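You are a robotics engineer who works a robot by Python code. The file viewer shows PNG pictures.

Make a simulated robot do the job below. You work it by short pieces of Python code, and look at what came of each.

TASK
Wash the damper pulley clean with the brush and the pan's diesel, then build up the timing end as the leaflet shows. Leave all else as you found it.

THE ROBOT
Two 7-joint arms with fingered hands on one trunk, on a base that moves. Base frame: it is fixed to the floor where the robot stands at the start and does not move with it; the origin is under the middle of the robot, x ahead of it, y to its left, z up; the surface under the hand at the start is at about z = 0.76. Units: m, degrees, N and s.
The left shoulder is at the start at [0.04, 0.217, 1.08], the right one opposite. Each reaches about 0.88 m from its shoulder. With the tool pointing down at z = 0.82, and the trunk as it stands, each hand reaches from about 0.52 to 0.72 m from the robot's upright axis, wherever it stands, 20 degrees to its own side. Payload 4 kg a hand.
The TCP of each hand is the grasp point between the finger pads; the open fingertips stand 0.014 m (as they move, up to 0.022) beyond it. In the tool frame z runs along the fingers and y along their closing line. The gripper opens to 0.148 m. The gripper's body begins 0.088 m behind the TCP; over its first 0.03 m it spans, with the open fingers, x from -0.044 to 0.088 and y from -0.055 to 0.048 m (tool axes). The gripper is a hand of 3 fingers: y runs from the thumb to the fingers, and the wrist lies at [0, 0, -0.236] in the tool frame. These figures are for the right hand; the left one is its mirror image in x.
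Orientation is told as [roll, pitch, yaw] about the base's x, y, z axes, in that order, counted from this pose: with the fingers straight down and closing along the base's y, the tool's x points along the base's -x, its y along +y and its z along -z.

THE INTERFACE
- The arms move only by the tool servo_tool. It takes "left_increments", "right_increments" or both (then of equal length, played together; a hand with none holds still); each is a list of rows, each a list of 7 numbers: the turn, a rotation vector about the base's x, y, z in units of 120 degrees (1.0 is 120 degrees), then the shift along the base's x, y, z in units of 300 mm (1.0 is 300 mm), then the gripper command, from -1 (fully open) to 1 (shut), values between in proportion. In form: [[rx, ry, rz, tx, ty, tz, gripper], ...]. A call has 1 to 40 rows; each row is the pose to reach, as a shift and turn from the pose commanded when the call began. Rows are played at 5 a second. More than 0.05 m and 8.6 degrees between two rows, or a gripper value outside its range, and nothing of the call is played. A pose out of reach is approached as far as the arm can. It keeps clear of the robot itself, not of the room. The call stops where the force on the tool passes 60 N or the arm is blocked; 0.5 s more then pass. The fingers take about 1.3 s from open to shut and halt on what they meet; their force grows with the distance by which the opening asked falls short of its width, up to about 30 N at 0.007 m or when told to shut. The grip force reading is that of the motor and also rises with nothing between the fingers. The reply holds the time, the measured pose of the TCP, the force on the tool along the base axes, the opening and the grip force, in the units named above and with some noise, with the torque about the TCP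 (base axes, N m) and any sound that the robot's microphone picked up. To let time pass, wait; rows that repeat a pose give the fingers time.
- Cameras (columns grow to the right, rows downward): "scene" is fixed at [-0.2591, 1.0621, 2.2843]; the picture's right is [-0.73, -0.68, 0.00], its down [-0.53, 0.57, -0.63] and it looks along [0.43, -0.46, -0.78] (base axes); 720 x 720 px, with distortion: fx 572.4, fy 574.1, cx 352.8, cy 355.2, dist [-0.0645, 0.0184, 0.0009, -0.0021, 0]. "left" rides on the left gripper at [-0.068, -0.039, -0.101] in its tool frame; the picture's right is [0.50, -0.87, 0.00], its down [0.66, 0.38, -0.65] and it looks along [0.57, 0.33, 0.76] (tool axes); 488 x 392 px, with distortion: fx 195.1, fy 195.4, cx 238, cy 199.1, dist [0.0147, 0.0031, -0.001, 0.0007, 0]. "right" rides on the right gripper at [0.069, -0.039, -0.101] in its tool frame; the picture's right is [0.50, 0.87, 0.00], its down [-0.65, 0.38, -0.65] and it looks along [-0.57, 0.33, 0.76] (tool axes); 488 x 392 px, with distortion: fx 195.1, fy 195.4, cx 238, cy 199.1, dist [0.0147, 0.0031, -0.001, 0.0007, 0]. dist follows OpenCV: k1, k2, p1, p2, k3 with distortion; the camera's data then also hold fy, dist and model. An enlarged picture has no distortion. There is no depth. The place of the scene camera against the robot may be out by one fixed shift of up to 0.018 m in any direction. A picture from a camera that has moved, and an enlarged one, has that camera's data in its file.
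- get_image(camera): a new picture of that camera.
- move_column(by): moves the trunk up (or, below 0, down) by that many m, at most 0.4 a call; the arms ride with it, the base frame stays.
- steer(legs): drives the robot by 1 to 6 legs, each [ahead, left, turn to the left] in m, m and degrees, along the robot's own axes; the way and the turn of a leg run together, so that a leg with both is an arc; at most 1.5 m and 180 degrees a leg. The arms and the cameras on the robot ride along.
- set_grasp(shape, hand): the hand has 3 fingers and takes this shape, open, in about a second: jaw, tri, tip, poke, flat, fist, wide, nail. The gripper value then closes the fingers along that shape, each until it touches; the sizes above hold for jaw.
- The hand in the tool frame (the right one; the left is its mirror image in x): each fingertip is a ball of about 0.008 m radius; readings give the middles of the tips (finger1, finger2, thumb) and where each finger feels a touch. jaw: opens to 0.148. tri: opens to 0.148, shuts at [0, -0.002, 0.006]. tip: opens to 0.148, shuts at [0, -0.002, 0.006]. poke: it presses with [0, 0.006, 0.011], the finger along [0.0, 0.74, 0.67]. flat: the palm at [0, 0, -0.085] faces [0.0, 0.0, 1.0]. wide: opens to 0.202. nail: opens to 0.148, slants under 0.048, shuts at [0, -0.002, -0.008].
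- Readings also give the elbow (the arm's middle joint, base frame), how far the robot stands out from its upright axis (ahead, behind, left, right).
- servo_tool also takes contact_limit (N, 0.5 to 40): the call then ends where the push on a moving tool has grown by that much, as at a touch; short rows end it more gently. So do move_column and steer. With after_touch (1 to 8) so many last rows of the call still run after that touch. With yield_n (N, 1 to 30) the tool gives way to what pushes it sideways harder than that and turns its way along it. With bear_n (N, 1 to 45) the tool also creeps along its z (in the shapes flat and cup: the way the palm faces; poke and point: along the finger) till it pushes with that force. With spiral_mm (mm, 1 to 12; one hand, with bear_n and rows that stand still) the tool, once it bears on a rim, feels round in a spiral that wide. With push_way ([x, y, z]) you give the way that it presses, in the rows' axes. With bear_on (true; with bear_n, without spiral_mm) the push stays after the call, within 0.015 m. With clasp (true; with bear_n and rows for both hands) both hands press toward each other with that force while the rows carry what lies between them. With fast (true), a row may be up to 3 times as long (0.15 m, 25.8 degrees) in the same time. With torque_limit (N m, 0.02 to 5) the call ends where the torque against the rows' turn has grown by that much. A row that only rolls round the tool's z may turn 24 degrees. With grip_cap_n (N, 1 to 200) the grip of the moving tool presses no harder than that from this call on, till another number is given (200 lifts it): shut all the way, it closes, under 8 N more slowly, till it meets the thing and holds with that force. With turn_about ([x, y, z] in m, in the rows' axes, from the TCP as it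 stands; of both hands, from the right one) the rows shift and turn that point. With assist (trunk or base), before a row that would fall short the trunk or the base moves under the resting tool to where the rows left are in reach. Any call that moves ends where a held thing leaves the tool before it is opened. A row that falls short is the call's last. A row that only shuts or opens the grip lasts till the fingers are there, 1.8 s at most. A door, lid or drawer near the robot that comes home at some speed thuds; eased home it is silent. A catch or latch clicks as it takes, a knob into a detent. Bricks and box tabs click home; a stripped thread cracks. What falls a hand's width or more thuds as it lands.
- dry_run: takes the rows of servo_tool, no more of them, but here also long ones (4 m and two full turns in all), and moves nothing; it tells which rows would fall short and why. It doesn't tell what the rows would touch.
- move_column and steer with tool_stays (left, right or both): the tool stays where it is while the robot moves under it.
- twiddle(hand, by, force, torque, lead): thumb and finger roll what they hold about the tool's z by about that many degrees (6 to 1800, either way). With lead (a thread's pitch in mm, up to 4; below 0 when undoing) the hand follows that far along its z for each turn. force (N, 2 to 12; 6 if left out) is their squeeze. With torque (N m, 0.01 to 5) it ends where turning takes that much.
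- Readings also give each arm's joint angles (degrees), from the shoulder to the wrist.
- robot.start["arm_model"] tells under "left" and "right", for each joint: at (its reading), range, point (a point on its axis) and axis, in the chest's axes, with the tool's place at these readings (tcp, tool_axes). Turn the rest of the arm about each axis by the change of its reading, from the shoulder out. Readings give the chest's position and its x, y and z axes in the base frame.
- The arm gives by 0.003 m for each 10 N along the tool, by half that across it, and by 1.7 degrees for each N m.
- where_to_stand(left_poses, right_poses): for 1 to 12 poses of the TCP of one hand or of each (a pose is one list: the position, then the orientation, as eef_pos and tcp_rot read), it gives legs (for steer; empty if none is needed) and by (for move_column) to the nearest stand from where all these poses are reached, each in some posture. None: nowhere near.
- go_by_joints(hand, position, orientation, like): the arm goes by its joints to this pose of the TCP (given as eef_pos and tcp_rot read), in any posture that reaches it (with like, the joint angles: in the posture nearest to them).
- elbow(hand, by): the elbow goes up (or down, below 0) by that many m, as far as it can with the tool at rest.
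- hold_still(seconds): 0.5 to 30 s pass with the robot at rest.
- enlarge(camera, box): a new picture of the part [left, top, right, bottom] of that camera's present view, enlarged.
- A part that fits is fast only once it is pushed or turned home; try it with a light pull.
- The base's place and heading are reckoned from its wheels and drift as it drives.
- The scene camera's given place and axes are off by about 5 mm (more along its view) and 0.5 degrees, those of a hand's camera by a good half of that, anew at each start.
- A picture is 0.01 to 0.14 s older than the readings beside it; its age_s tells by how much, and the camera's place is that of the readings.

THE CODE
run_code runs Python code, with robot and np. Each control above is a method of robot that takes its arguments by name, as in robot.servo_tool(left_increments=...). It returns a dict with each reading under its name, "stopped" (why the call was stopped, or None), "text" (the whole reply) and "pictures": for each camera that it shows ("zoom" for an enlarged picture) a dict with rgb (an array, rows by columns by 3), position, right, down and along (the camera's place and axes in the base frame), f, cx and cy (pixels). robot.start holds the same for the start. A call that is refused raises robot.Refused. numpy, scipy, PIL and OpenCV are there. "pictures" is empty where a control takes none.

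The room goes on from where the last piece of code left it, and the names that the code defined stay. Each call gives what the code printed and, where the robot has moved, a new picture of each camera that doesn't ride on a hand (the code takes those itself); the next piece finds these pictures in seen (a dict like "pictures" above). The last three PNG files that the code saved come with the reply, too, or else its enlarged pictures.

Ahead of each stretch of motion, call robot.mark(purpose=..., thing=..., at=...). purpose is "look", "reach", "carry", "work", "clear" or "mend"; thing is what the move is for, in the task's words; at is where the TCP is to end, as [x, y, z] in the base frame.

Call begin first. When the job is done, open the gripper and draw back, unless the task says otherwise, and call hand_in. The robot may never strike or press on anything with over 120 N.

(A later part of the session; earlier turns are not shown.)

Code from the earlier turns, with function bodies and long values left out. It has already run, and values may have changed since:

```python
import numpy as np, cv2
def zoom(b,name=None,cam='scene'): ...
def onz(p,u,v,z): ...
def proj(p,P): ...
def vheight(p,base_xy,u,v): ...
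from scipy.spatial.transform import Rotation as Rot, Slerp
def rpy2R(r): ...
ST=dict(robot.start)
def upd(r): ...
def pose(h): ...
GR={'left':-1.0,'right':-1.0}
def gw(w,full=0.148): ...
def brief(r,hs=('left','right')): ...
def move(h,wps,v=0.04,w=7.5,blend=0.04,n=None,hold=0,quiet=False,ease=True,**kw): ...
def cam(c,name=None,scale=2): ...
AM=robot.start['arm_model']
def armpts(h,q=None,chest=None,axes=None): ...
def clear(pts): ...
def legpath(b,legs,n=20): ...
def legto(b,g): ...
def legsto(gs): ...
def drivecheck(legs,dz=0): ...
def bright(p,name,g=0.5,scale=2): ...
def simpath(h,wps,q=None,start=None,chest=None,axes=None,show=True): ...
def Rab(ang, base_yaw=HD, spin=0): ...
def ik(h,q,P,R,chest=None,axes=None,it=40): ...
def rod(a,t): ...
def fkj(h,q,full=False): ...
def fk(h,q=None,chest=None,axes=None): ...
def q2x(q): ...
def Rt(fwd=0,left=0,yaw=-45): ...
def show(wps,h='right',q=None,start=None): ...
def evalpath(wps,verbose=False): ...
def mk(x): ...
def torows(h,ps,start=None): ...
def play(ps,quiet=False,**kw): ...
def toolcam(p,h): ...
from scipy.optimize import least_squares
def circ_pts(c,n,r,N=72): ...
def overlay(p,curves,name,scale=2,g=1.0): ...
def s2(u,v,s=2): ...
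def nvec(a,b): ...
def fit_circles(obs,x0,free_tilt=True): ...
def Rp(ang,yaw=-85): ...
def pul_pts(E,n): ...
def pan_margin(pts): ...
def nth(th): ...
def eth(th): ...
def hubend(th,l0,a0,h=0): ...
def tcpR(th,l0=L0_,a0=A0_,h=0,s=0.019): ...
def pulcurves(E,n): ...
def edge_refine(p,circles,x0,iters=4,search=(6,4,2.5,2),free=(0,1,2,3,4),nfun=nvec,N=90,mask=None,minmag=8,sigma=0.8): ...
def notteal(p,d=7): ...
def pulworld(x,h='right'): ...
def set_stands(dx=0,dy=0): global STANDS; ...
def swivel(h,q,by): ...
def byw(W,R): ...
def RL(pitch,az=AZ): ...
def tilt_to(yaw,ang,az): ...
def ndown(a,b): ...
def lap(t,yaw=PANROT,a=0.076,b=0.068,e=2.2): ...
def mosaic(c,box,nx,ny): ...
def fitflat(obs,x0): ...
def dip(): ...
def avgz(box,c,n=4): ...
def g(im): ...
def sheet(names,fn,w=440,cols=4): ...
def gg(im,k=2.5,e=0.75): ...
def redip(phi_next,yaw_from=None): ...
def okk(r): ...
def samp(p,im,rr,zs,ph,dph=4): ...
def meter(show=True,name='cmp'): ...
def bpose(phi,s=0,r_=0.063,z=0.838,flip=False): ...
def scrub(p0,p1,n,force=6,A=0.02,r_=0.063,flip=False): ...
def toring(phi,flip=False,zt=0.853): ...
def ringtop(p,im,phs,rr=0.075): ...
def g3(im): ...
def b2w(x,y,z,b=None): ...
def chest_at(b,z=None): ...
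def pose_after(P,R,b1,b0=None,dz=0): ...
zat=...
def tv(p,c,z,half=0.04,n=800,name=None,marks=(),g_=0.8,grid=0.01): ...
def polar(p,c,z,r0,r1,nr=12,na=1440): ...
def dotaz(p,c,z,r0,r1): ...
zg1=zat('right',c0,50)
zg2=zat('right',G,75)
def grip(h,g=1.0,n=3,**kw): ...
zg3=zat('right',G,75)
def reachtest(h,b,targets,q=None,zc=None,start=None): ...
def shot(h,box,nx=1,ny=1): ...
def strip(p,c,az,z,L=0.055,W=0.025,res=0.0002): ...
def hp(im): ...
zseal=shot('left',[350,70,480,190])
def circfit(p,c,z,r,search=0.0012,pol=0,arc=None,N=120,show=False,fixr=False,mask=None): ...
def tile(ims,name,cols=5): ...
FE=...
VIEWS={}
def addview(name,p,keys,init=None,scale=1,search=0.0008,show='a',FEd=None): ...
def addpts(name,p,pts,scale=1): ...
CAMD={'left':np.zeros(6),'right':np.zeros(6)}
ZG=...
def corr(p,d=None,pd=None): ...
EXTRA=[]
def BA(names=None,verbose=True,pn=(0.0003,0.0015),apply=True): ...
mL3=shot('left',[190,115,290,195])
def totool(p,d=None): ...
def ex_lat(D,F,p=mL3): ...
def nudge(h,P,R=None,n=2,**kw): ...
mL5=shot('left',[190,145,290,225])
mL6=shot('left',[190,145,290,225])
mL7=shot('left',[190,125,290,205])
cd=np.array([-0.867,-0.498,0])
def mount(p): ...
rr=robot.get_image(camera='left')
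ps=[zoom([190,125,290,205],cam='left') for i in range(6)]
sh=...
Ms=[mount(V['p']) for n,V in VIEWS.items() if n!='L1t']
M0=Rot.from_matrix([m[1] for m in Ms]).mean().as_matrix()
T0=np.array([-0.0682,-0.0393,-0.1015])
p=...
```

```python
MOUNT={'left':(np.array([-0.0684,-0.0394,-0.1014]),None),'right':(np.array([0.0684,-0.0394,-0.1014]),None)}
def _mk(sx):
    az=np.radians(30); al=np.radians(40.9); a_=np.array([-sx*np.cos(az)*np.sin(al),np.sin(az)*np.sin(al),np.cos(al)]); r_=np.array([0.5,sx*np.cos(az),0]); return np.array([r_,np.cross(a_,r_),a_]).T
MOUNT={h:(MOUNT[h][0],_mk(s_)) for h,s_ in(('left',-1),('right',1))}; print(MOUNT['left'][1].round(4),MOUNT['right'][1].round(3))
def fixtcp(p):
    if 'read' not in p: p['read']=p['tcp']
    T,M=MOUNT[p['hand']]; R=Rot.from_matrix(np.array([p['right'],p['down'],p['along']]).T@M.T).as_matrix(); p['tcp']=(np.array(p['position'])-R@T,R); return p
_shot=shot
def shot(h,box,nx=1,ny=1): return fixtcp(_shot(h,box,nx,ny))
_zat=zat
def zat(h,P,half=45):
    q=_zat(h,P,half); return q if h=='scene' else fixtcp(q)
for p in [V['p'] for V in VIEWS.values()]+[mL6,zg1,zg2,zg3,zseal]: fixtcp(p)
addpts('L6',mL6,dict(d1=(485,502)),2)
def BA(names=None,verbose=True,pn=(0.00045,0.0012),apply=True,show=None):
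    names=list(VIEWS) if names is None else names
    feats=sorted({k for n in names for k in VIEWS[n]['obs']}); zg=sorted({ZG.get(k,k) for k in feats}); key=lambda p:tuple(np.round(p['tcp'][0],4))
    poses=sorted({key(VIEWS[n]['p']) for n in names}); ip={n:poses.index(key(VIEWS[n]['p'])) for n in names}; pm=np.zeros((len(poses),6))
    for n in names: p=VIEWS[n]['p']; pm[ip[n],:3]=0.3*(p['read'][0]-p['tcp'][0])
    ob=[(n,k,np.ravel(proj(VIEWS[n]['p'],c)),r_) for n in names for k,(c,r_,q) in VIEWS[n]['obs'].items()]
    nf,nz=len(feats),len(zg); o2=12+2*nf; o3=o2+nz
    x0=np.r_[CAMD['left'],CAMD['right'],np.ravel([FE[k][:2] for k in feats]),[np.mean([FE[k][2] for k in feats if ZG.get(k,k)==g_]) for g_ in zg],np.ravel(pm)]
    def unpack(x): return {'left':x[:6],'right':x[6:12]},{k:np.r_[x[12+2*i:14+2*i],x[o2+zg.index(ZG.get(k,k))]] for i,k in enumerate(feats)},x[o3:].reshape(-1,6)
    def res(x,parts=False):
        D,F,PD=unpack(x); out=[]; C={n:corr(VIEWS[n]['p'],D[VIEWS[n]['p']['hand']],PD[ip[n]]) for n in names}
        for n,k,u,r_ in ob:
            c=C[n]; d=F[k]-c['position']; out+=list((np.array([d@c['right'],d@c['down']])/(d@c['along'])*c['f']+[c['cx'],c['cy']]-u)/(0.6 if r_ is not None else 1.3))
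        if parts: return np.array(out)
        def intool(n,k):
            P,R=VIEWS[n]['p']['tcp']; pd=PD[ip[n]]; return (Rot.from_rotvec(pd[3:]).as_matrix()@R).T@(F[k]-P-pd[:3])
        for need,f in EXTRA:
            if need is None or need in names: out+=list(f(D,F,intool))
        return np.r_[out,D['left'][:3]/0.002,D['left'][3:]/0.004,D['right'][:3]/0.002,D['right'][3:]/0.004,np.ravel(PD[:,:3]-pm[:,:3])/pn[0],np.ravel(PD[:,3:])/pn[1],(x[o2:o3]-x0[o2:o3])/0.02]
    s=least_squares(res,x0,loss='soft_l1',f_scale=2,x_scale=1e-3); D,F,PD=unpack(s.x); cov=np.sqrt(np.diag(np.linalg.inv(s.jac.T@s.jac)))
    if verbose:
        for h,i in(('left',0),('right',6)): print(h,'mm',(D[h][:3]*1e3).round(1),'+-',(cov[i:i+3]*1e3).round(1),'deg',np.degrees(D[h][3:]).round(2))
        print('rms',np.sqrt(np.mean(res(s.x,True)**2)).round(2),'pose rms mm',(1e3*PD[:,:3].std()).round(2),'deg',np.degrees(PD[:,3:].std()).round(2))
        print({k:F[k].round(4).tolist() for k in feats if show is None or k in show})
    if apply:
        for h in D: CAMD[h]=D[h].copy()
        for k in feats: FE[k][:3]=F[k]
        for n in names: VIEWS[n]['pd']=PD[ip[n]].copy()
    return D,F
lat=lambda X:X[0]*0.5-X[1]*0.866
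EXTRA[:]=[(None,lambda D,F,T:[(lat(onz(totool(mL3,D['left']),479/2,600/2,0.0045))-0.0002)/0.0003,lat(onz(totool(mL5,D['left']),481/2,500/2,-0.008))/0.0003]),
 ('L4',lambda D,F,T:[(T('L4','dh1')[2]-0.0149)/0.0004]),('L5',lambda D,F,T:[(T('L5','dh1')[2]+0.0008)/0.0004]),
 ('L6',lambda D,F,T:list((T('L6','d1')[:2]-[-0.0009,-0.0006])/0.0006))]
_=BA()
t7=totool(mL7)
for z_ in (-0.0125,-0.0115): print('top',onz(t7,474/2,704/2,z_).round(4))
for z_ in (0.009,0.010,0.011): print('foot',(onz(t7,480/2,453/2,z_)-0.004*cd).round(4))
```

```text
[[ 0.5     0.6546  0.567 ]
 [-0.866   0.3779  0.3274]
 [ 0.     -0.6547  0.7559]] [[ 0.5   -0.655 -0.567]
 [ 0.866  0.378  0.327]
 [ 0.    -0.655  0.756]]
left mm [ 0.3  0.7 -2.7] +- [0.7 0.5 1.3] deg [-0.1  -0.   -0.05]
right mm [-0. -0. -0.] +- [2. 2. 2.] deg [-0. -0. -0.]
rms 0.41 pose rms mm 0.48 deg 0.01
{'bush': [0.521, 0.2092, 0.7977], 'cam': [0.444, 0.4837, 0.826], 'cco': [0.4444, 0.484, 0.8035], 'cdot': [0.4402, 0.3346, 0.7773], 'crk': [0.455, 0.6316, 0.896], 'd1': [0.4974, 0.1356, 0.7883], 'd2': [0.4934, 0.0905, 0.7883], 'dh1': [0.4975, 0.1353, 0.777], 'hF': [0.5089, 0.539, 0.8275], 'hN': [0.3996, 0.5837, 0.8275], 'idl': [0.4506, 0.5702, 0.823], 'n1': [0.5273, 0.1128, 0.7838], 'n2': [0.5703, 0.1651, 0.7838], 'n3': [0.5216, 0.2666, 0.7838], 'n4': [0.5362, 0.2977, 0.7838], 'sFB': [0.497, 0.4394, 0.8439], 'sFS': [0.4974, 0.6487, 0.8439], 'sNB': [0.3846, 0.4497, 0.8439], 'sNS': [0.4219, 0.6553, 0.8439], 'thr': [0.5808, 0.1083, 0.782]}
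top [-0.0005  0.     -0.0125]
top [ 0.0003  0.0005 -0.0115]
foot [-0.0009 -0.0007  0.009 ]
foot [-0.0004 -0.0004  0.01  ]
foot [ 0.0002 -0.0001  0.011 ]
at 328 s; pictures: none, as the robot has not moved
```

```python
CMD={'left':None,'right':None}   # best guess of the true pose (the readings are noisy)
def est(h,p=None):
    """fused estimate of the present TCP pose from the reading and a picture's pose"""
    P,R=pose(h); p=fixtcp(dict(cam(h),hand=h,tcp=(P,R))) if p is None else p
    P2,R2=p['tcp']; return 0.35*P+0.65*P2,Rot.from_matrix([R,R2]).mean().as_matrix()
_pose=pose
FUSE={}
def pose(h):
    P,R=_pose(h); k=FUSE.get(h)
    return (k[1].copy(),k[2].copy()) if k is not None and np.allclose(k[0],P) else (P,R)
def settle(h,P=None,R=None):
    Pe,Re=est(h) if P is None else (P,R if R is not None else pose(h)[1]); FUSE[h]=(_pose(h)[0],np.array(Pe,float),Re); return Pe
settle('left'); P,R=pose('left'); Hh=np.array(FE['hF'][:3])
robot.mark(purpose="carry",thing="dowel",at=np.round(Hh,3).tolist())
r=move('left',[(P+[0,0.02,0.085],None,None),(Hh+[0,-0.02,0.058],[0,0,-30],None),(Hh+[0,0,0.028],None,None)],blend=0.03)
print(r['left_fingertips'])
pl=cam('left','a',2); mL8=shot('left',[190,125,290,205]); bright(mL8,'b',0.8,2)
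```

```text
t=332.8 stop=None
 left P=[0.5075, 0.54, 0.8551] rot=[0.1, -0.1, -30.0] F=[0.9, -0.3, -1.0] T=[-0.01, 0.05, -0.01] w=0.0037 gf=9.6
 | left_touch: [[-0.0043, 0.0019, -0.0082], [0.0033, 0.0012, -0.0081], [-0.0003, -0.0046, -0.0081]]
 | right_touch: [[0.0254, 0.0169, 0.0065], [-0.025, 0.0169, 0.0051], [-0.001, -0.0283, 0.0053]]
 | left joints allow a turn about the tool's z of: [80.0, -300.0]
[[-0.0088, 0.0052, -0.0087], [0.0072, 0.0044, -0.0098], [0.0002, -0.0099, -0.0075]]
at 333 s; pictures: scene, a.png, b.png
```

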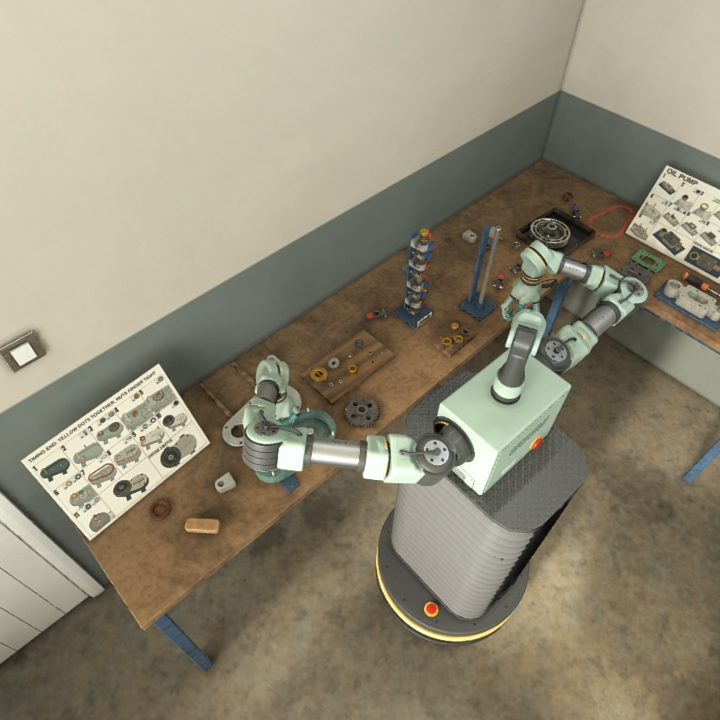

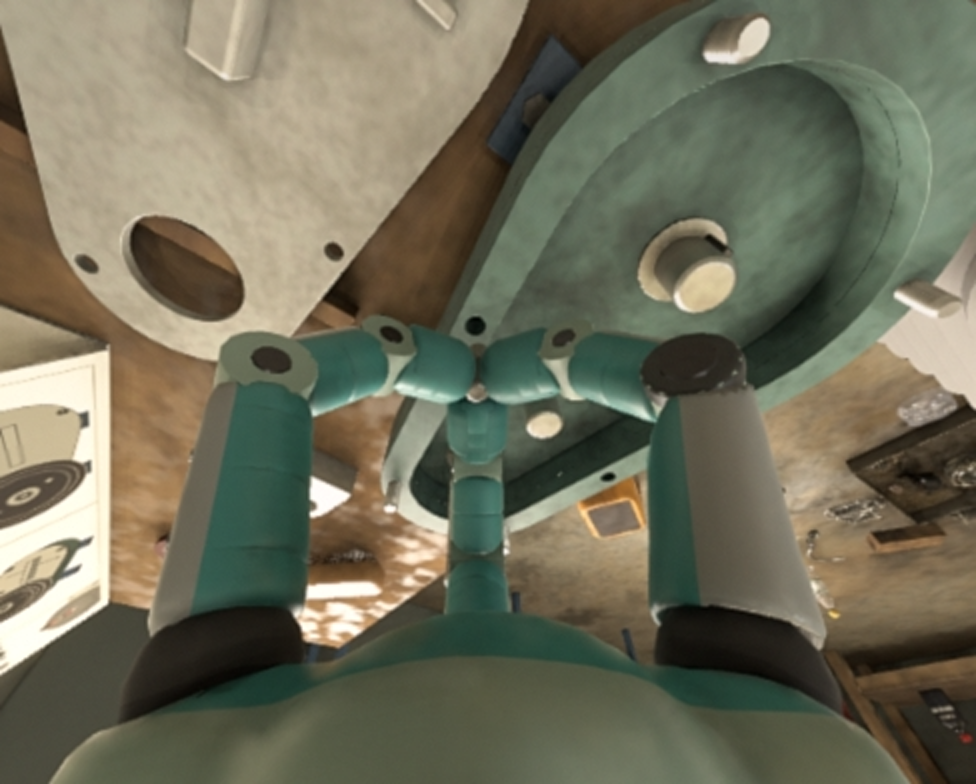

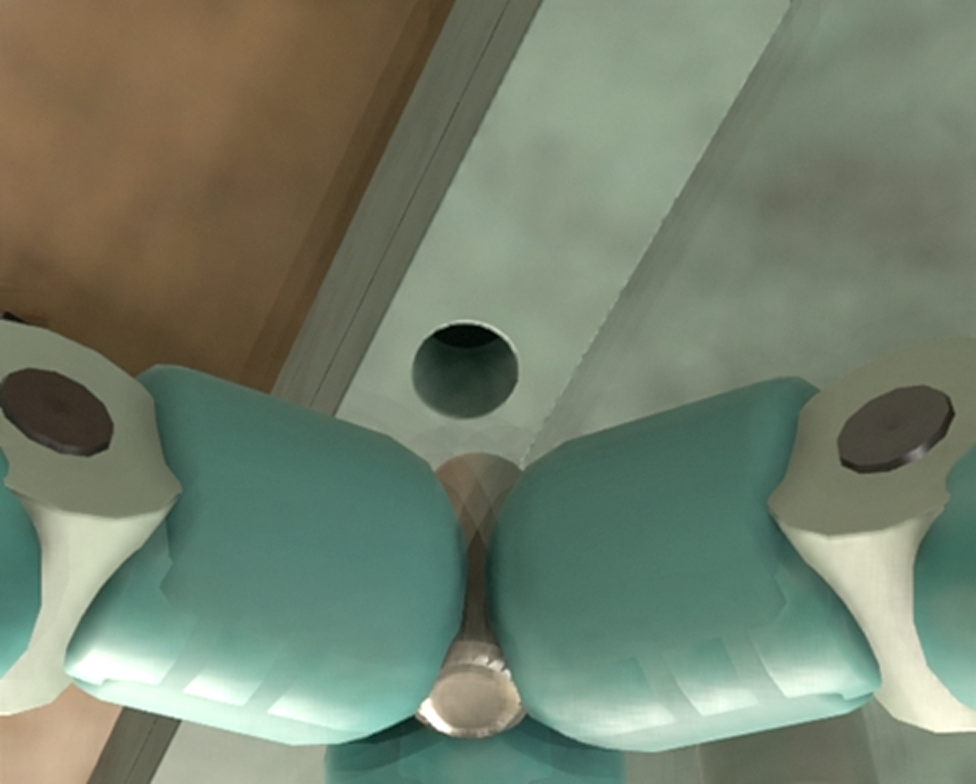

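```python
mL8f=shot('left',[180,0,488,270],4,4)
def guess(p,keys):
    c=corr(p); return {k:tuple(np.ravel(proj(c,np.array(FE[k][:3])))) for k in keys}
ks=['hF','hN','cam','cco','idl','sFB','sNB','sFS']
addview('L8',mL8f,ks,guess(mL8f,ks),1,search=0.0007)
def intool(n,k):
    P,R=VIEWS[n]['p']['tcp']; pd=VIEWS[n]['pd']; R2=Rot.from_rotvec(pd[3:]).as_matrix()@R; return R2.T@(np.array(FE[k][:3])-P-pd[:3])
def truepose(n):
    P,R=VIEWS[n]['p']['tcp']; pd=VIEWS[n]['pd']; return P+pd[:3],Rot.from_rotvec(pd[3:]).as_matrix()@R
_=BA(show=['hF','hN','cam','idl','crk','sFB','sNB','sFS','sNS','d2'])
print('hole in tool',intool('L8','hF').round(4),truepose('L8')[0].round(4))
mL8c=shot('left',[0,0,270,185],3,3)
```

```text
L8 hF [0.5088 0.5365 0.8275] r 0.00419 1.0
L8 hN [0.4018 0.5801 0.8275] r 0.00416 0.94
L8 cam [0.4452 0.4825 0.826 ] r 0.00897 0.78
L8 cco [0.4451 0.4825 0.8035] r 0.01647 0.66
L8 idl [0.4518 0.5682 0.823 ] r 0.00832 0.55
L8 sFB [0.4971 0.439  0.8439] r 0.00291 0.95
L8 sNB [0.3873 0.4489 0.8439] r 0.00289 0.93
L8 sFS [0.4979 0.642  0.8439] r 0.00294 1.0
left mm [-0.1  0.6 -2.8] +- [0.4 0.3 1.3] deg [-0.17  0.05 -0.1 ]
right mm [ 0. -0. -0.] +- [2. 2. 2.] deg [-0. -0.  0.]
rms 0.54 pose rms mm 0.52 deg 0.02
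{'cam': [0.4439, 0.4839, 0.8259], 'crk': [0.4549, 0.6316, 0.896], 'd2': [0.4936, 0.0904, 0.7882], 'hF': [0.5087, 0.5392, 0.8276], 'hN': [0.3993, 0.5837, 0.8276], 'idl': [0.4512, 0.5705, 0.8244], 'sFB': [0.4968, 0.4394, 0.8436], 'sFS': [0.497, 0.6488, 0.8436], 'sNB': [0.3842, 0.4494, 0.8436], 'sNS': [0.4215, 0.6554, 0.8436]}
hole in tool [-0.0007  0.0009  0.0287] [0.5075 0.5388 0.8563]
at 333 s; pictures: a.png
```

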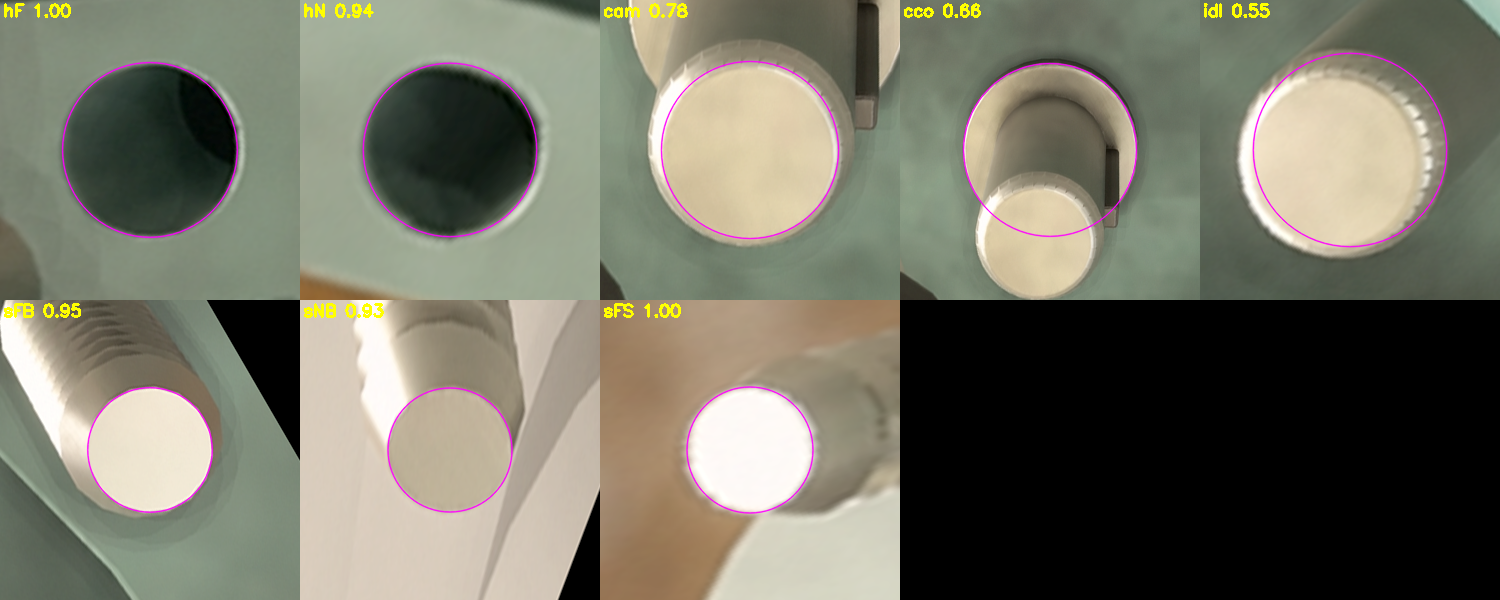

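```python
del VIEWS['L8']['obs']['idl']; _=BA(verbose=False)
Pt,Rt=truepose('L8'); settle('left',Pt,Rt)
t8=totool(mL8); foot=onz(t8,479/2,453/2,0.0107)-0.004*cd; print('foot',foot.round(4),'top',onz(t8,472/2,703/2,-0.0123).round(4))
Rw=rpy2R([0,0,-30]); Hh=np.array(FE['hF'][:3]); Pin=Hh-Rw@foot
robot.mark(purpose="work",thing="dowel (into the flange's far hole)",at=np.round(Pin-[0,0,0.01],3).tolist())
r=move('left',[(Pin+[0,0,0.008],Rw,None),(Pin+[0,0,0.003],Rw,None)],v=0.008,quiet=True); settle('left',Pin+[0,0,0.003],Rw)
r=move('left',[(Pin-[0,0,0.012],Rw,None)],v=0.0025,contact_limit=4,ease=False); print(Pin, settle('left'))
mL9=shot('left',[190,145,290,225]); bright(mL9,'a',0.8,2)
```

```text
foot [-0.0001 -0.0001  0.0107] top [-0.0005  0.0002 -0.0123]
t=335.5 stop=stopped in row 4 (left hand): the force on the tool changed by as much as was asked; the commanded pose now lies on the row's line, as far along as the tool got
 left P=[0.5087, 0.5396, 0.8359] rot=[0.2, 0.2, -30.4] F=[0.5, -0.1, 0.4] T=[0.01, 0.01, -0.01] w=0.0039 gf=10.8
 | left_touch: [[-0.0055, 0.0021, -0.0069], [0.0022, 0.0018, -0.0089], [-0.001, -0.0028, -0.0075]]
 | right_touch: [[0.0253, 0.0177, 0.0059], [-0.025, 0.017, 0.0048], [-0.0003, -0.0285, 0.0051]]
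 | left joints allow a turn about the tool's z of: [80.0, -300.0]
 | stopped in row 4 (left hand): the force on the tool changed by as much as was asked; the commanded pose now lies on the row's line, as far along as the tool got
[0.50863247 0.53936602 0.83831247] [0.50875763 0.53896441 0.83640098]
at 336 s; pictures: scene, a.png
```

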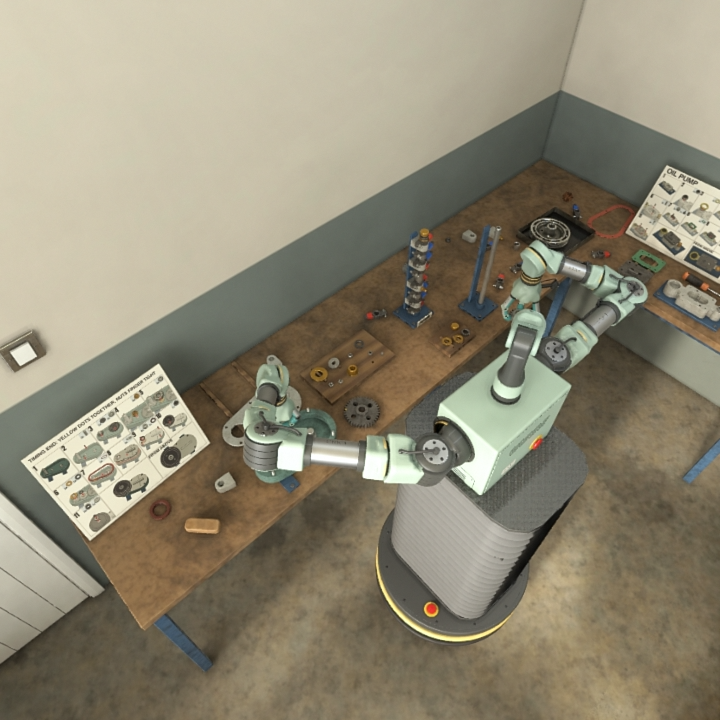

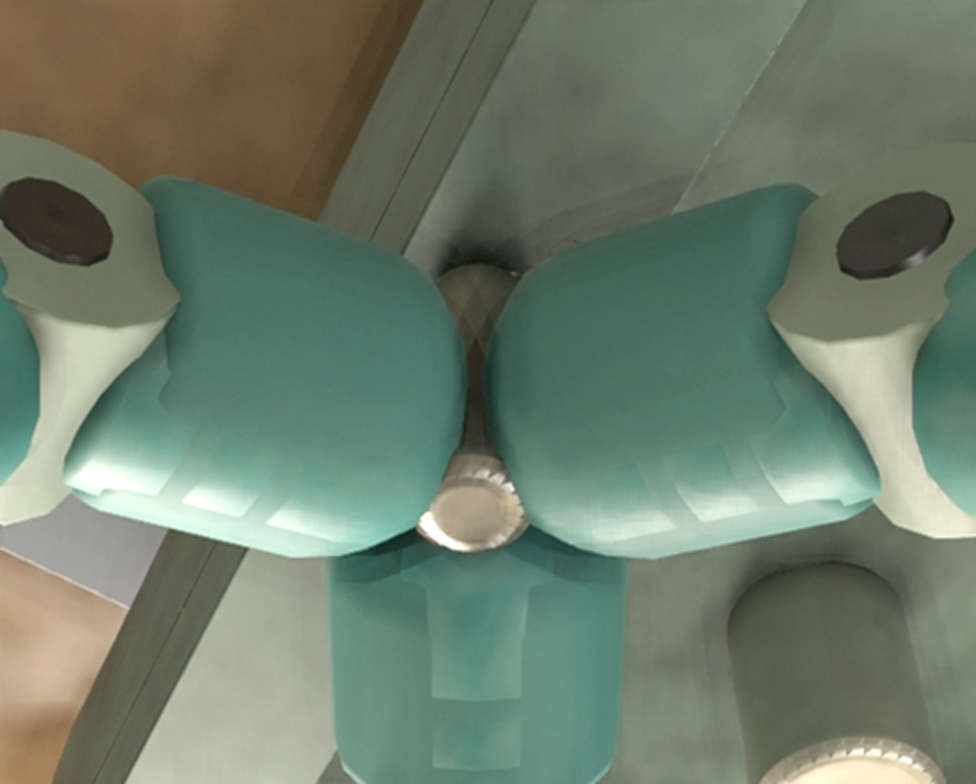

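```python
def spiral(h,n=8,mm=2,rows=4,**kw):
    r=upd(robot.servo_tool(**{h+'_increments':[[0,0,0,0,0,0,GR[h]]]*rows},bear_n=n,spiral_mm=mm,**kw)); brief(r,(h,)); return r
_brief=brief
def brief(r,hs=('left','right')):
    s='t=%.1f stop=%s'%(r.get('t',-1),r['stopped'])
    for h in hs:
        s+='\n %s P=%s rot=%s F=%s T=%s w=%.4f gf=%.1f'%(h,np.round(r[h+'_eef_pos'],4).tolist(),np.round(r[h+'_tcp_rot'],1).tolist(),np.round(r[h+'_ft_force'],1).tolist(),np.round(r[h+'_ft_torque'],2).tolist(),r[h+'_gripper_width'],r[h+'_gripper_force'])
    known=('t:','left_eef','left_tcp','left_ft','left_gripper','left_shape','left_fingertips','left_joint','left_elbow','right_eef','right_tcp','right_ft','right_gripper','right_shape','right_fingertips','right_joint','right_elbow','trunk travel','robot x','stands out','chest ','left joints','right joints')+tuple(h+s_ for h in('left','right') if h not in hs for s_ in('_touch','_mean'))
    ex=[l for l in r['text'].split('\n') if l.strip() and not l.startswith(known) and l!=r['stopped']]
    if ex: s+='\n | '+'\n | '.join(ex)
    print(s)
r=spiral('left',7,2); print(settle('left'))
mL9=shot('left',[190,145,290,225]); bright(mL9,'a',0.8,2)
```

```text
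t=352.9 stop=None
 left P=[0.5083, 0.5394, 0.8299] rot=[0.1, -0.1, -30.3] F=[-0.8, 1.4, 6.0] T=[0.0, -0.03, 0.06] w=0.0053 gf=9.8
 | left_mean force: [-0.7, 0.24, 4.73]
 | left_touch: [[-0.0038, 0.0021, -0.0072], [0.0014, 0.002, -0.0058], [0.0003, -0.0042, -0.0069]]
 | the left tool went since the first touch: [0.0001, 0.0001, -0.004]
[0.50839036 0.53926063 0.82917362]
at 353 s; pictures: scene, a.png
```

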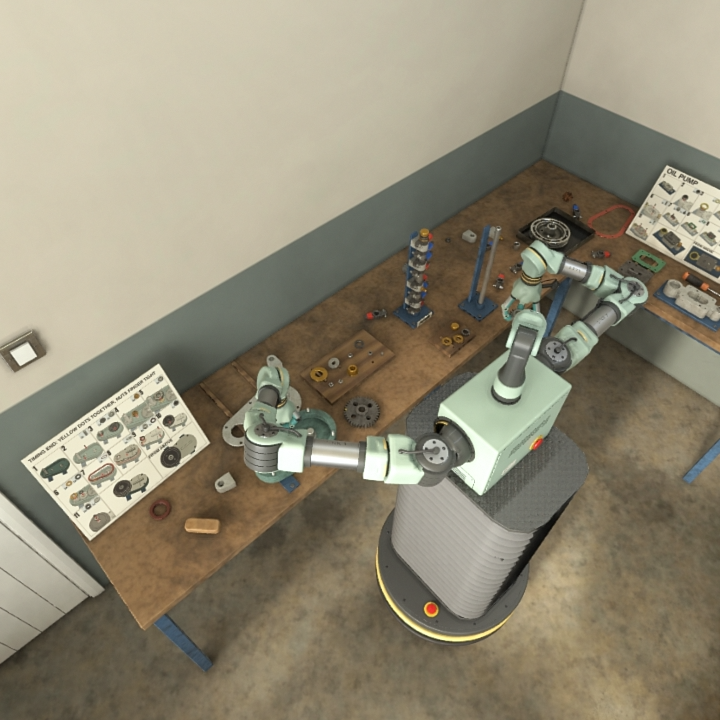

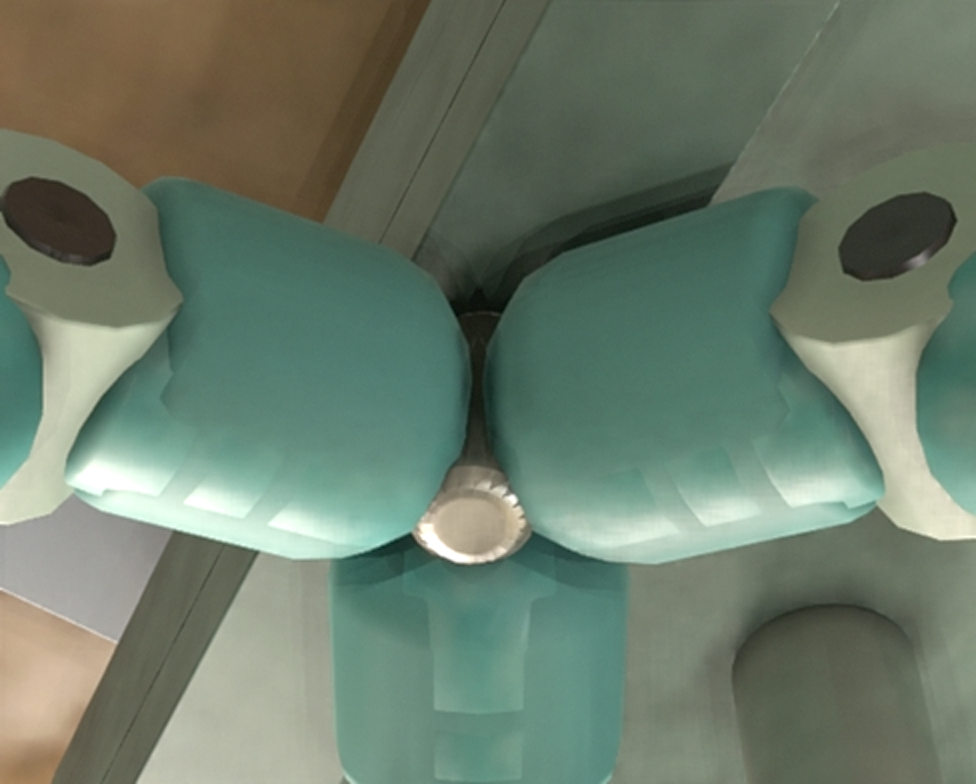

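```python
def bear(h,n,rows=5,g=None,**kw):
    g=GR[h] if g is None else g
    r=upd(robot.servo_tool(**{h+'_increments':[[0,0,0,0,0,0,g]]*rows},bear_n=n,**kw)); GR[h]=g; brief(r,(h,)); return r
r=bear('left',14,5,grip_cap_n=22); print(settle('left'))
mL9=shot('left',[190,145,290,225]); bright(mL9,'a',0.8,2)
```

```text
t=354.1 stop=None
 left P=[0.5088, 0.5398, 0.8277] rot=[0.2, -0.2, -30.3] F=[-1.4, 2.2, 12.3] T=[-0.06, -0.02, 0.01] w=0.0052 gf=22.1
 | left_mean force: [-1.37, 1.37, 10.55]
 | left_touch: [[-0.0046, 0.0007, -0.0049], [0.0022, 0.0021, -0.0046], [-0.0005, -0.0042, -0.006]]
[0.50849351 0.5391693  0.82900844]
at 354 s; pictures: scene, a.png
```

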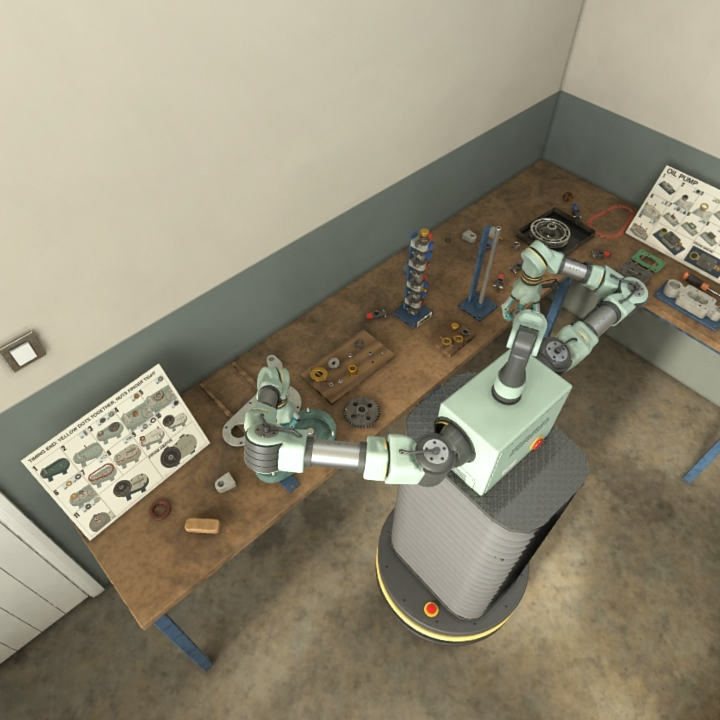

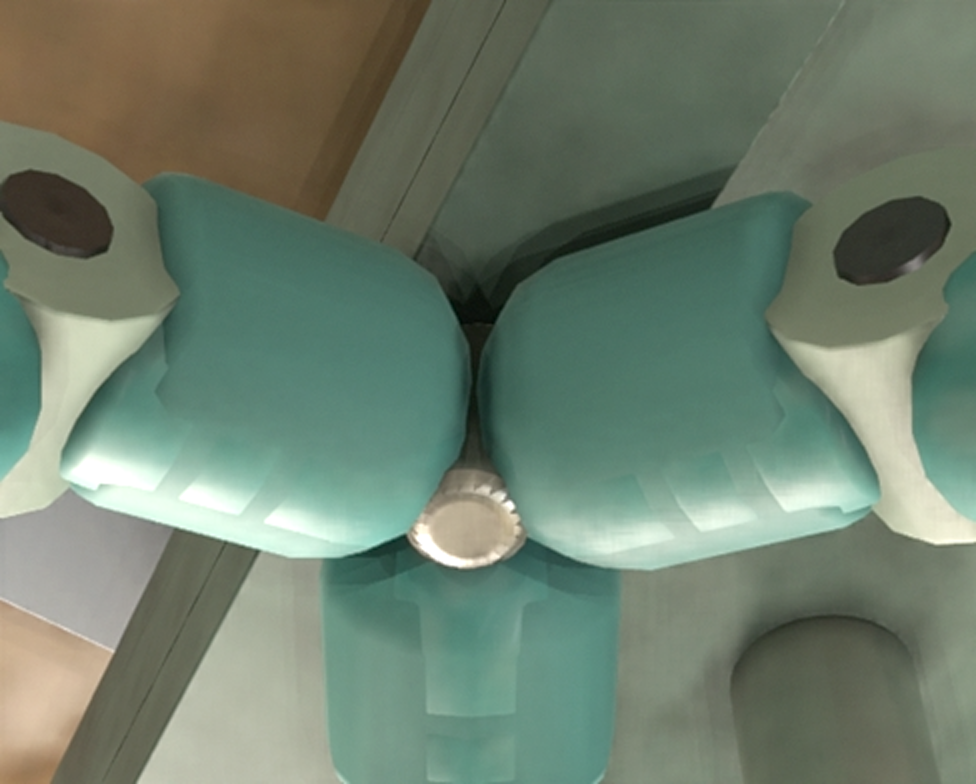

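```python
def on_axis(p,xy,u,v): return vheight(p,xy,u,v)[2]
c8=corr(mL8,pd=VIEWS['L8']['pd']); zf=FE['hF'][2]
far=onz(c8,465/2,418/2,zf); print('case hole depth',zf-on_axis(c8,far[:2],465/2,348/2))
c7=corr(mL7,pd=VIEWS['L7']['pd']); far=onz(c7,487/2,427/2,0.777); print('tray hole depth',0.777-on_axis(c7,far[:2],487/2,351/2),'proud',FE['d1'][2]-0.777)
t9=totool(mL9); print('dowel top in tool',[onz(t9,466/2,530/2,z_).round(4) for z_ in(-0.0135,-0.0145,-0.0155)])
print('rim near edge',[(onz(t9,478/2,322/2,z_)-0.0042*cd).round(4) for z_ in(-0.001,0,0.001,0.002)])
c9=corr(mL9); print('top world z',on_axis(c9,FE['hF'][:2],466/2,530/2)-zf)
```

```text
case hole depth 0.011217283992321025
tray hole depth 0.011912138320278154 proud 0.01119595602946577
dowel top in tool [array([-0.0001,  0.0009, -0.0135]), array([-0.0008,  0.0005, -0.0145]), array([-0.0016,  0.    , -0.0155])]
rim near edge [array([-0.0023, -0.0012, -0.001 ]), array([-0.0017, -0.0009,  0.    ]), array([-0.0011, -0.0005,  0.001 ]), array([-0.0005, -0.0002,  0.002 ])]
top world z 0.015862569855985886
at 354 s; pictures: none, as the robot has not moved
```

```python
def push_top(h,xy,ztop,force=18,yaw=None):
    """nails: let go, shut above the pin, press on its top"""
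    P,R=pose(h); R=R if yaw is None else rpy2R([0,0,yaw]); up_=np.r_[xy,ztop+0.004]
    play({h:[(P+[0,0,0.002],R,gw(0.016))]*2+[((P+up_)/2,R,gw(0.016)),(up_,R,gw(0.016)),(up_,R,gw(0.016)),(up_,R,1.0),(up_,R,1.0)]},quiet=True,grip_cap_n=25)
    return bear(h,force,6)
robot.mark(purpose="work",thing="dowel (press home)",at=np.round(np.r_[FE['hF'][:2],0.837],3).tolist())
r=push_top('left',FE['hF'][:2],FE['hF'][2]+0.016); print(settle('left'),r['left_fingertips'])
```

```text
t=358.6 stop=None
 left P=[0.5096, 0.5394, 0.8364] rot=[0.1, -0.3, -30.3] F=[-1.3, -2.1, 16.8] T=[0.04, -0.01, -0.02] w=0.0013 gf=24.0
 | left_mean force: [-0.56, -1.17, 11.87]
 | left_touch: [[-0.0019, 0.0033, -0.0031], [0.0008, 0.0013, -0.0034], [0.0012, -0.0032, -0.0024]]
 | heard: snap
[0.50896955 0.53851615 0.83626685] [[-0.0072, 0.0046, -0.009], [0.0046, 0.0027, -0.0094], [-0.0008, -0.008, -0.0086]]
at 359 s; pictures: scene
```

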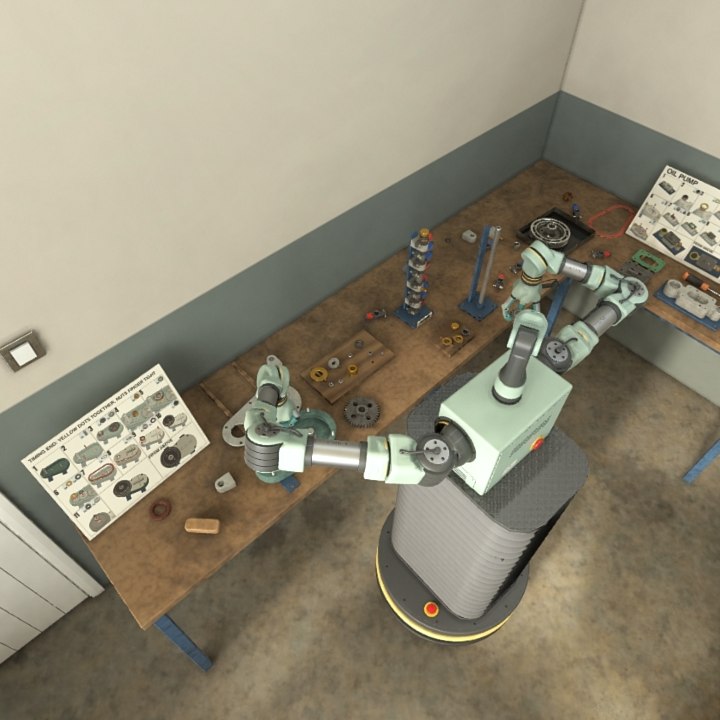

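```python
P,R=pose('left'); D=np.array(FE['d2'][:3]); YW=-45
robot.mark(purpose="reach",thing="second dowel",at=np.round(np.r_[D[:2],0.777],3).tolist())
r=move('left',[(P+[0,0,0.04],None,None),(np.r_[D[:2],0.87]+[0,0.2,0],[0,0,YW],gw(0.02)),(np.r_[D[:2],0.84],None,None),(np.r_[D[:2],0.803],None,None)],blend=0.03,grip_cap_n=10)
mL10=shot('left',[190,125,290,205]); bright(mL10,'a',0.8,2)
zs_=zat('scene',FE['hF'][:3],22); bright(zs_,'b',0.8,1)
```

```text
t=362.5 stop=None
 left P=[0.4916, 0.0898, 0.7952] rot=[0.0, 0.4, -44.6] F=[-0.2, 0.2, 0.5] T=[-0.01, -0.01, -0.03] w=0.0194 gf=0.1
at 363 s; pictures: scene, a.png, b.png
```

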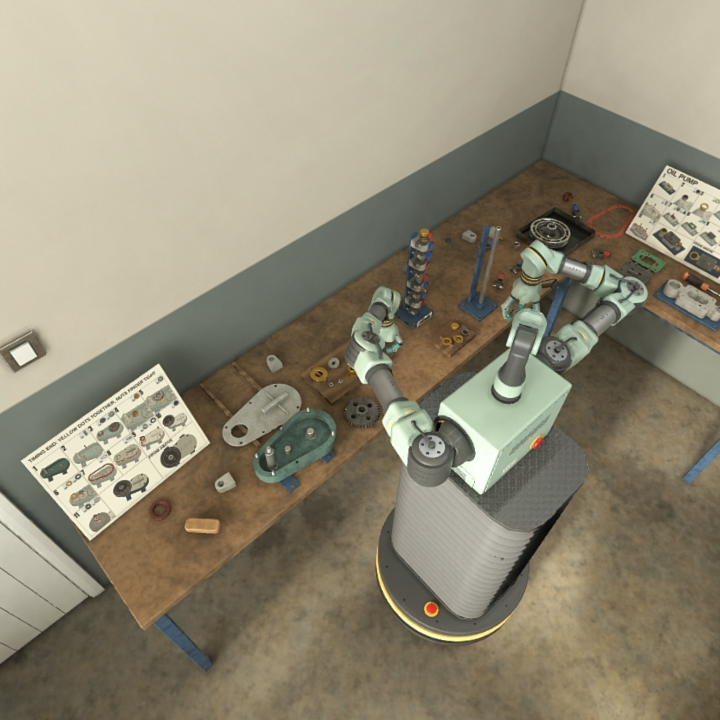

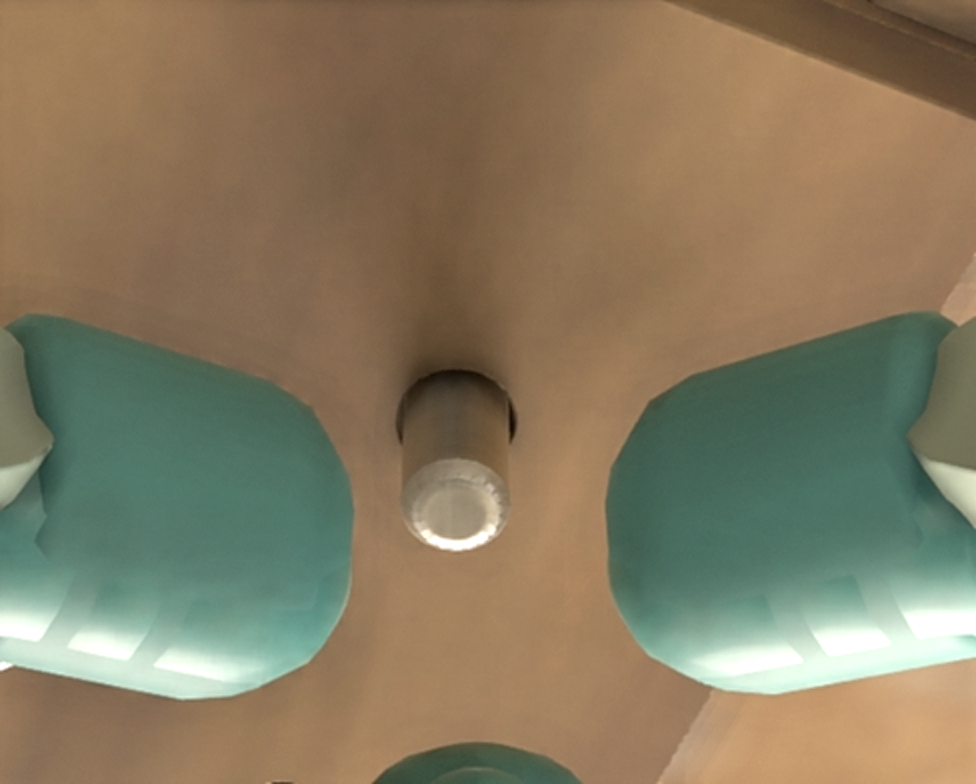

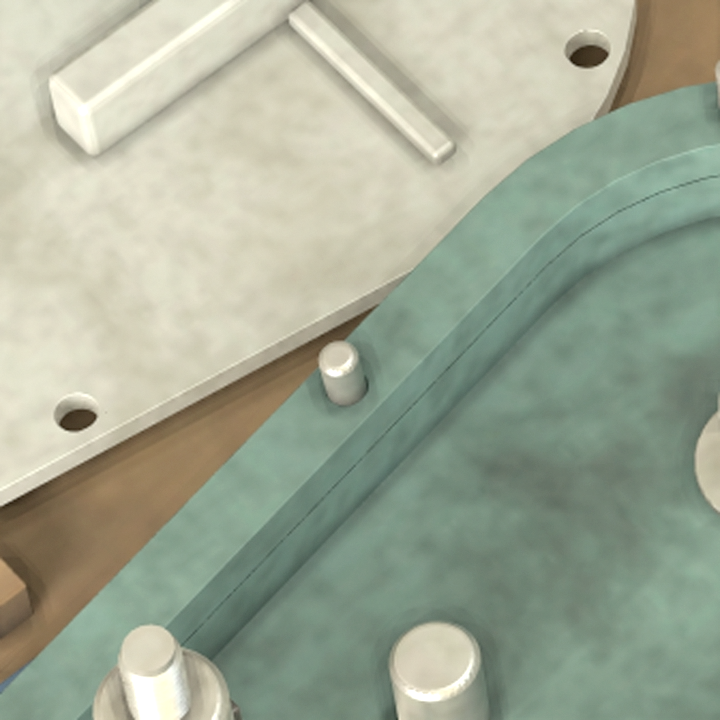

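```python
def unload(h,k=0.00045,F0=0):
    """after a press the commanded pose lies deeper than the tool: plan from there"""
    P,R=est(h); F=np.array(ST[h+'_ft_force']); return settle(h,P-np.r_[F[:2]*0.00015,k*max(0,F[2]-F0)],R)
addpts('L10',mL10,dict(d2=(455,513)),2); _=BA(verbose=False); settle('left',*truepose('L10')); D=np.array(FE['d2'][:3]); print(D,intool('L10','d2'))
Rw=rpy2R([0,0,YW])
move('left',[(np.r_[D[:2],0.7795],Rw,None)],v=0.008,quiet=True)
r=bear('left',3,3); r=grip('left',1.0,2,grip_cap_n=12,bear_n=2)
settle('left'); P,R=pose('left'); Hh=np.array(FE['hN'][:3])
robot.mark(purpose="carry",thing="second dowel",at=np.round(Hh,3).tolist())
r=move('left',[(P+[0,0,0.024],None,None)],v=0.008,quiet=True)
mL11=shot('left',[190,125,290,205]); bright(mL11,'a',0.8,2); brief(r,('left',))
```

```text
[0.49345318 0.09026404 0.78801831] [-0.0009296   0.00140206  0.00880649]
t=364.8 stop=None
 left P=[0.4952, 0.092, 0.7764] rot=[0.0, 0.3, -45.1] F=[-0.2, 0.0, 3.1] T=[-0.01, 0.01, 0.0] w=0.0199 gf=0.1
 | left_mean force: [-0.29, 0.03, 0.53]
 | left_touch: [[-0.016, 0.0099, -0.0004], -, [-0.0005, -0.0157, -0.0005]]
t=365.9 stop=None
 left P=[0.4953, 0.0923, 0.7764] rot=[0.0, 0.2, -45.1] F=[-1.1, 0.9, 3.4] T=[0.02, -0.01, 0.0] w=0.0065 gf=9.5
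 | left_mean force: [-0.36, 0.11, 2.89]
 | left_touch: [[-0.0068, 0.0027, -0.005], [0.0046, 0.0016, -0.0042], [0.0009, -0.0079, -0.0047]]
 tips [[-0.0094, 0.0048, -0.0086], [0.0072, 0.0045, -0.0083], [-0.0006, -0.0131, -0.0078]]
t=367.5 stop=None
 left P=[0.4941, 0.0919, 0.7991] rot=[0.0, 0.3, -45.1] F=[-1.0, 0.1, 0.2] T=[-0.03, 0.0, 0.03] w=0.0049 gf=11.9
 | left_touch: [[-0.0037, 0.0011, -0.0084], [0.0017, 0.0001, -0.0085], [-0.0012, -0.0047, -0.007]]
at 368 s; pictures: scene, a.png
```

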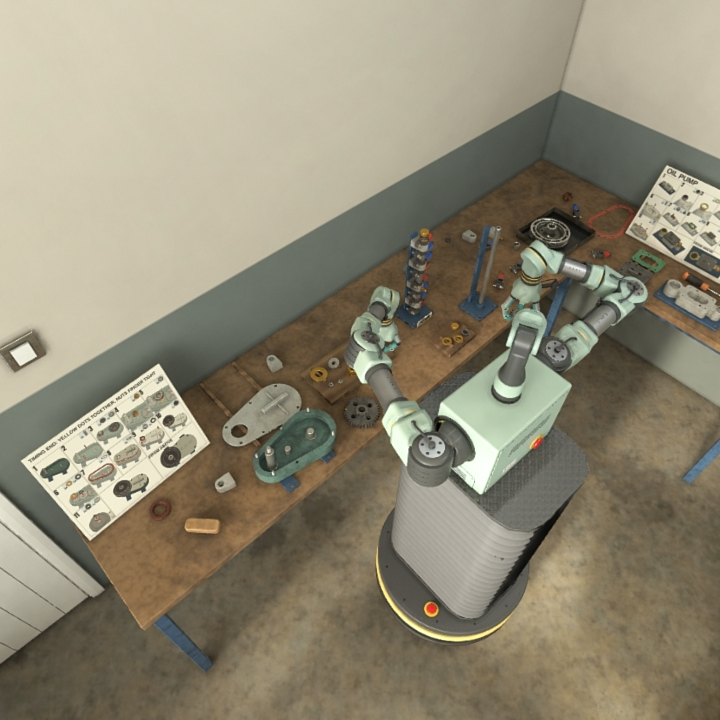

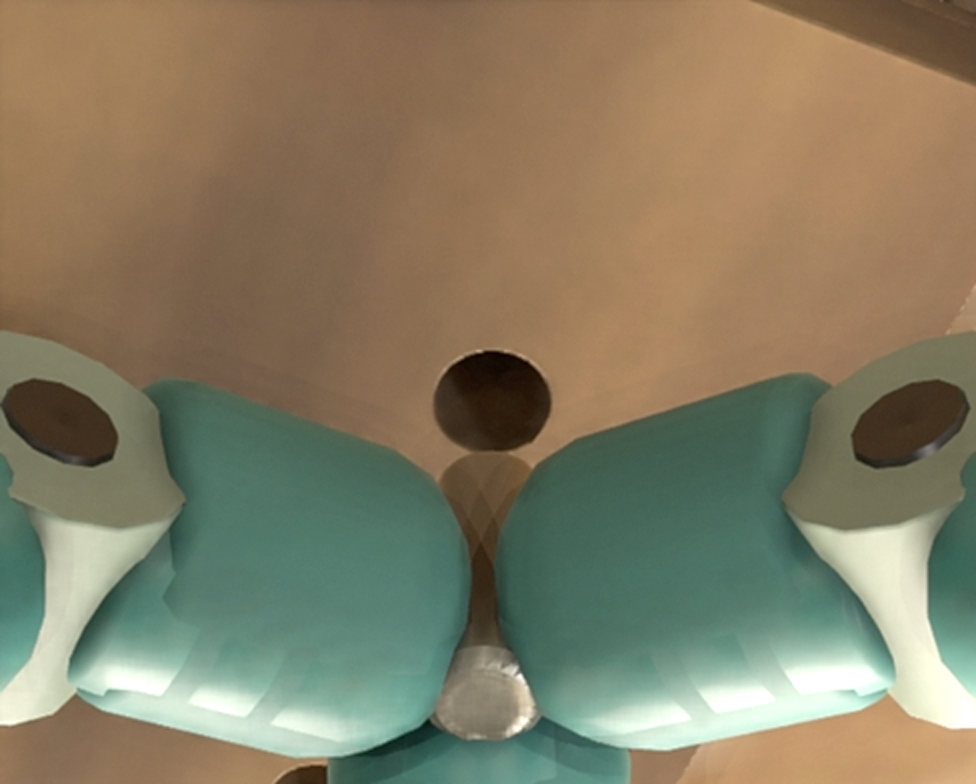

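```python
settle('left'); P,R=pose('left')
r=move('left',[(P+[0,0.02,0.085],None,None),(Hh+[0,-0.02,0.058],Rw,None),(Hh+[0,0,0.028],None,None)],blend=0.03)
mL12f=shot('left',[20,20,380,260],5,4); bright(mL12f,'b',0.8,0.6)
mL12=shot('left',[190,125,290,205]); bright(mL12,'c',0.8,2)
ks=['hN','cam','cco','sFB','sNB']
addview('L12',mL12f,ks,guess(mL12f,ks),1,search=0.0012)
```

```text
t=372.1 stop=None
 left P=[0.3981, 0.5864, 0.8535] rot=[0.0, 0.3, -45.1] F=[-0.6, -1.4, -1.1] T=[0.0, -0.01, -0.02] w=0.0050 gf=12.0
 | left_touch: [[-0.0041, 0.0009, -0.0076], [0.0012, -0.0001, -0.0076], [-0.0012, -0.0057, -0.0067]]
L12 hN [0.3989 0.5807 0.8276] r 0.00423 1.0
numpy/_core/fromnumeric.py:3860: RuntimeWarning: Mean of empty slice.
  return _methods._mean(a, axis=axis, dtype=dtype,
numpy/_core/_methods.py:144: RuntimeWarning: invalid value encountered in divide
  ret = ret.dtype.type(ret / rcount)
cam fail a must be a positive integer unless no samples are taken
cco fail a must be a positive integer unless no samples are taken
sFB fail a must be a positive integer unless no samples are taken
sNB fail a must be a positive integer unless no samples are taken
at 372 s; pictures: scene, b.png, c.png, a.png
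```

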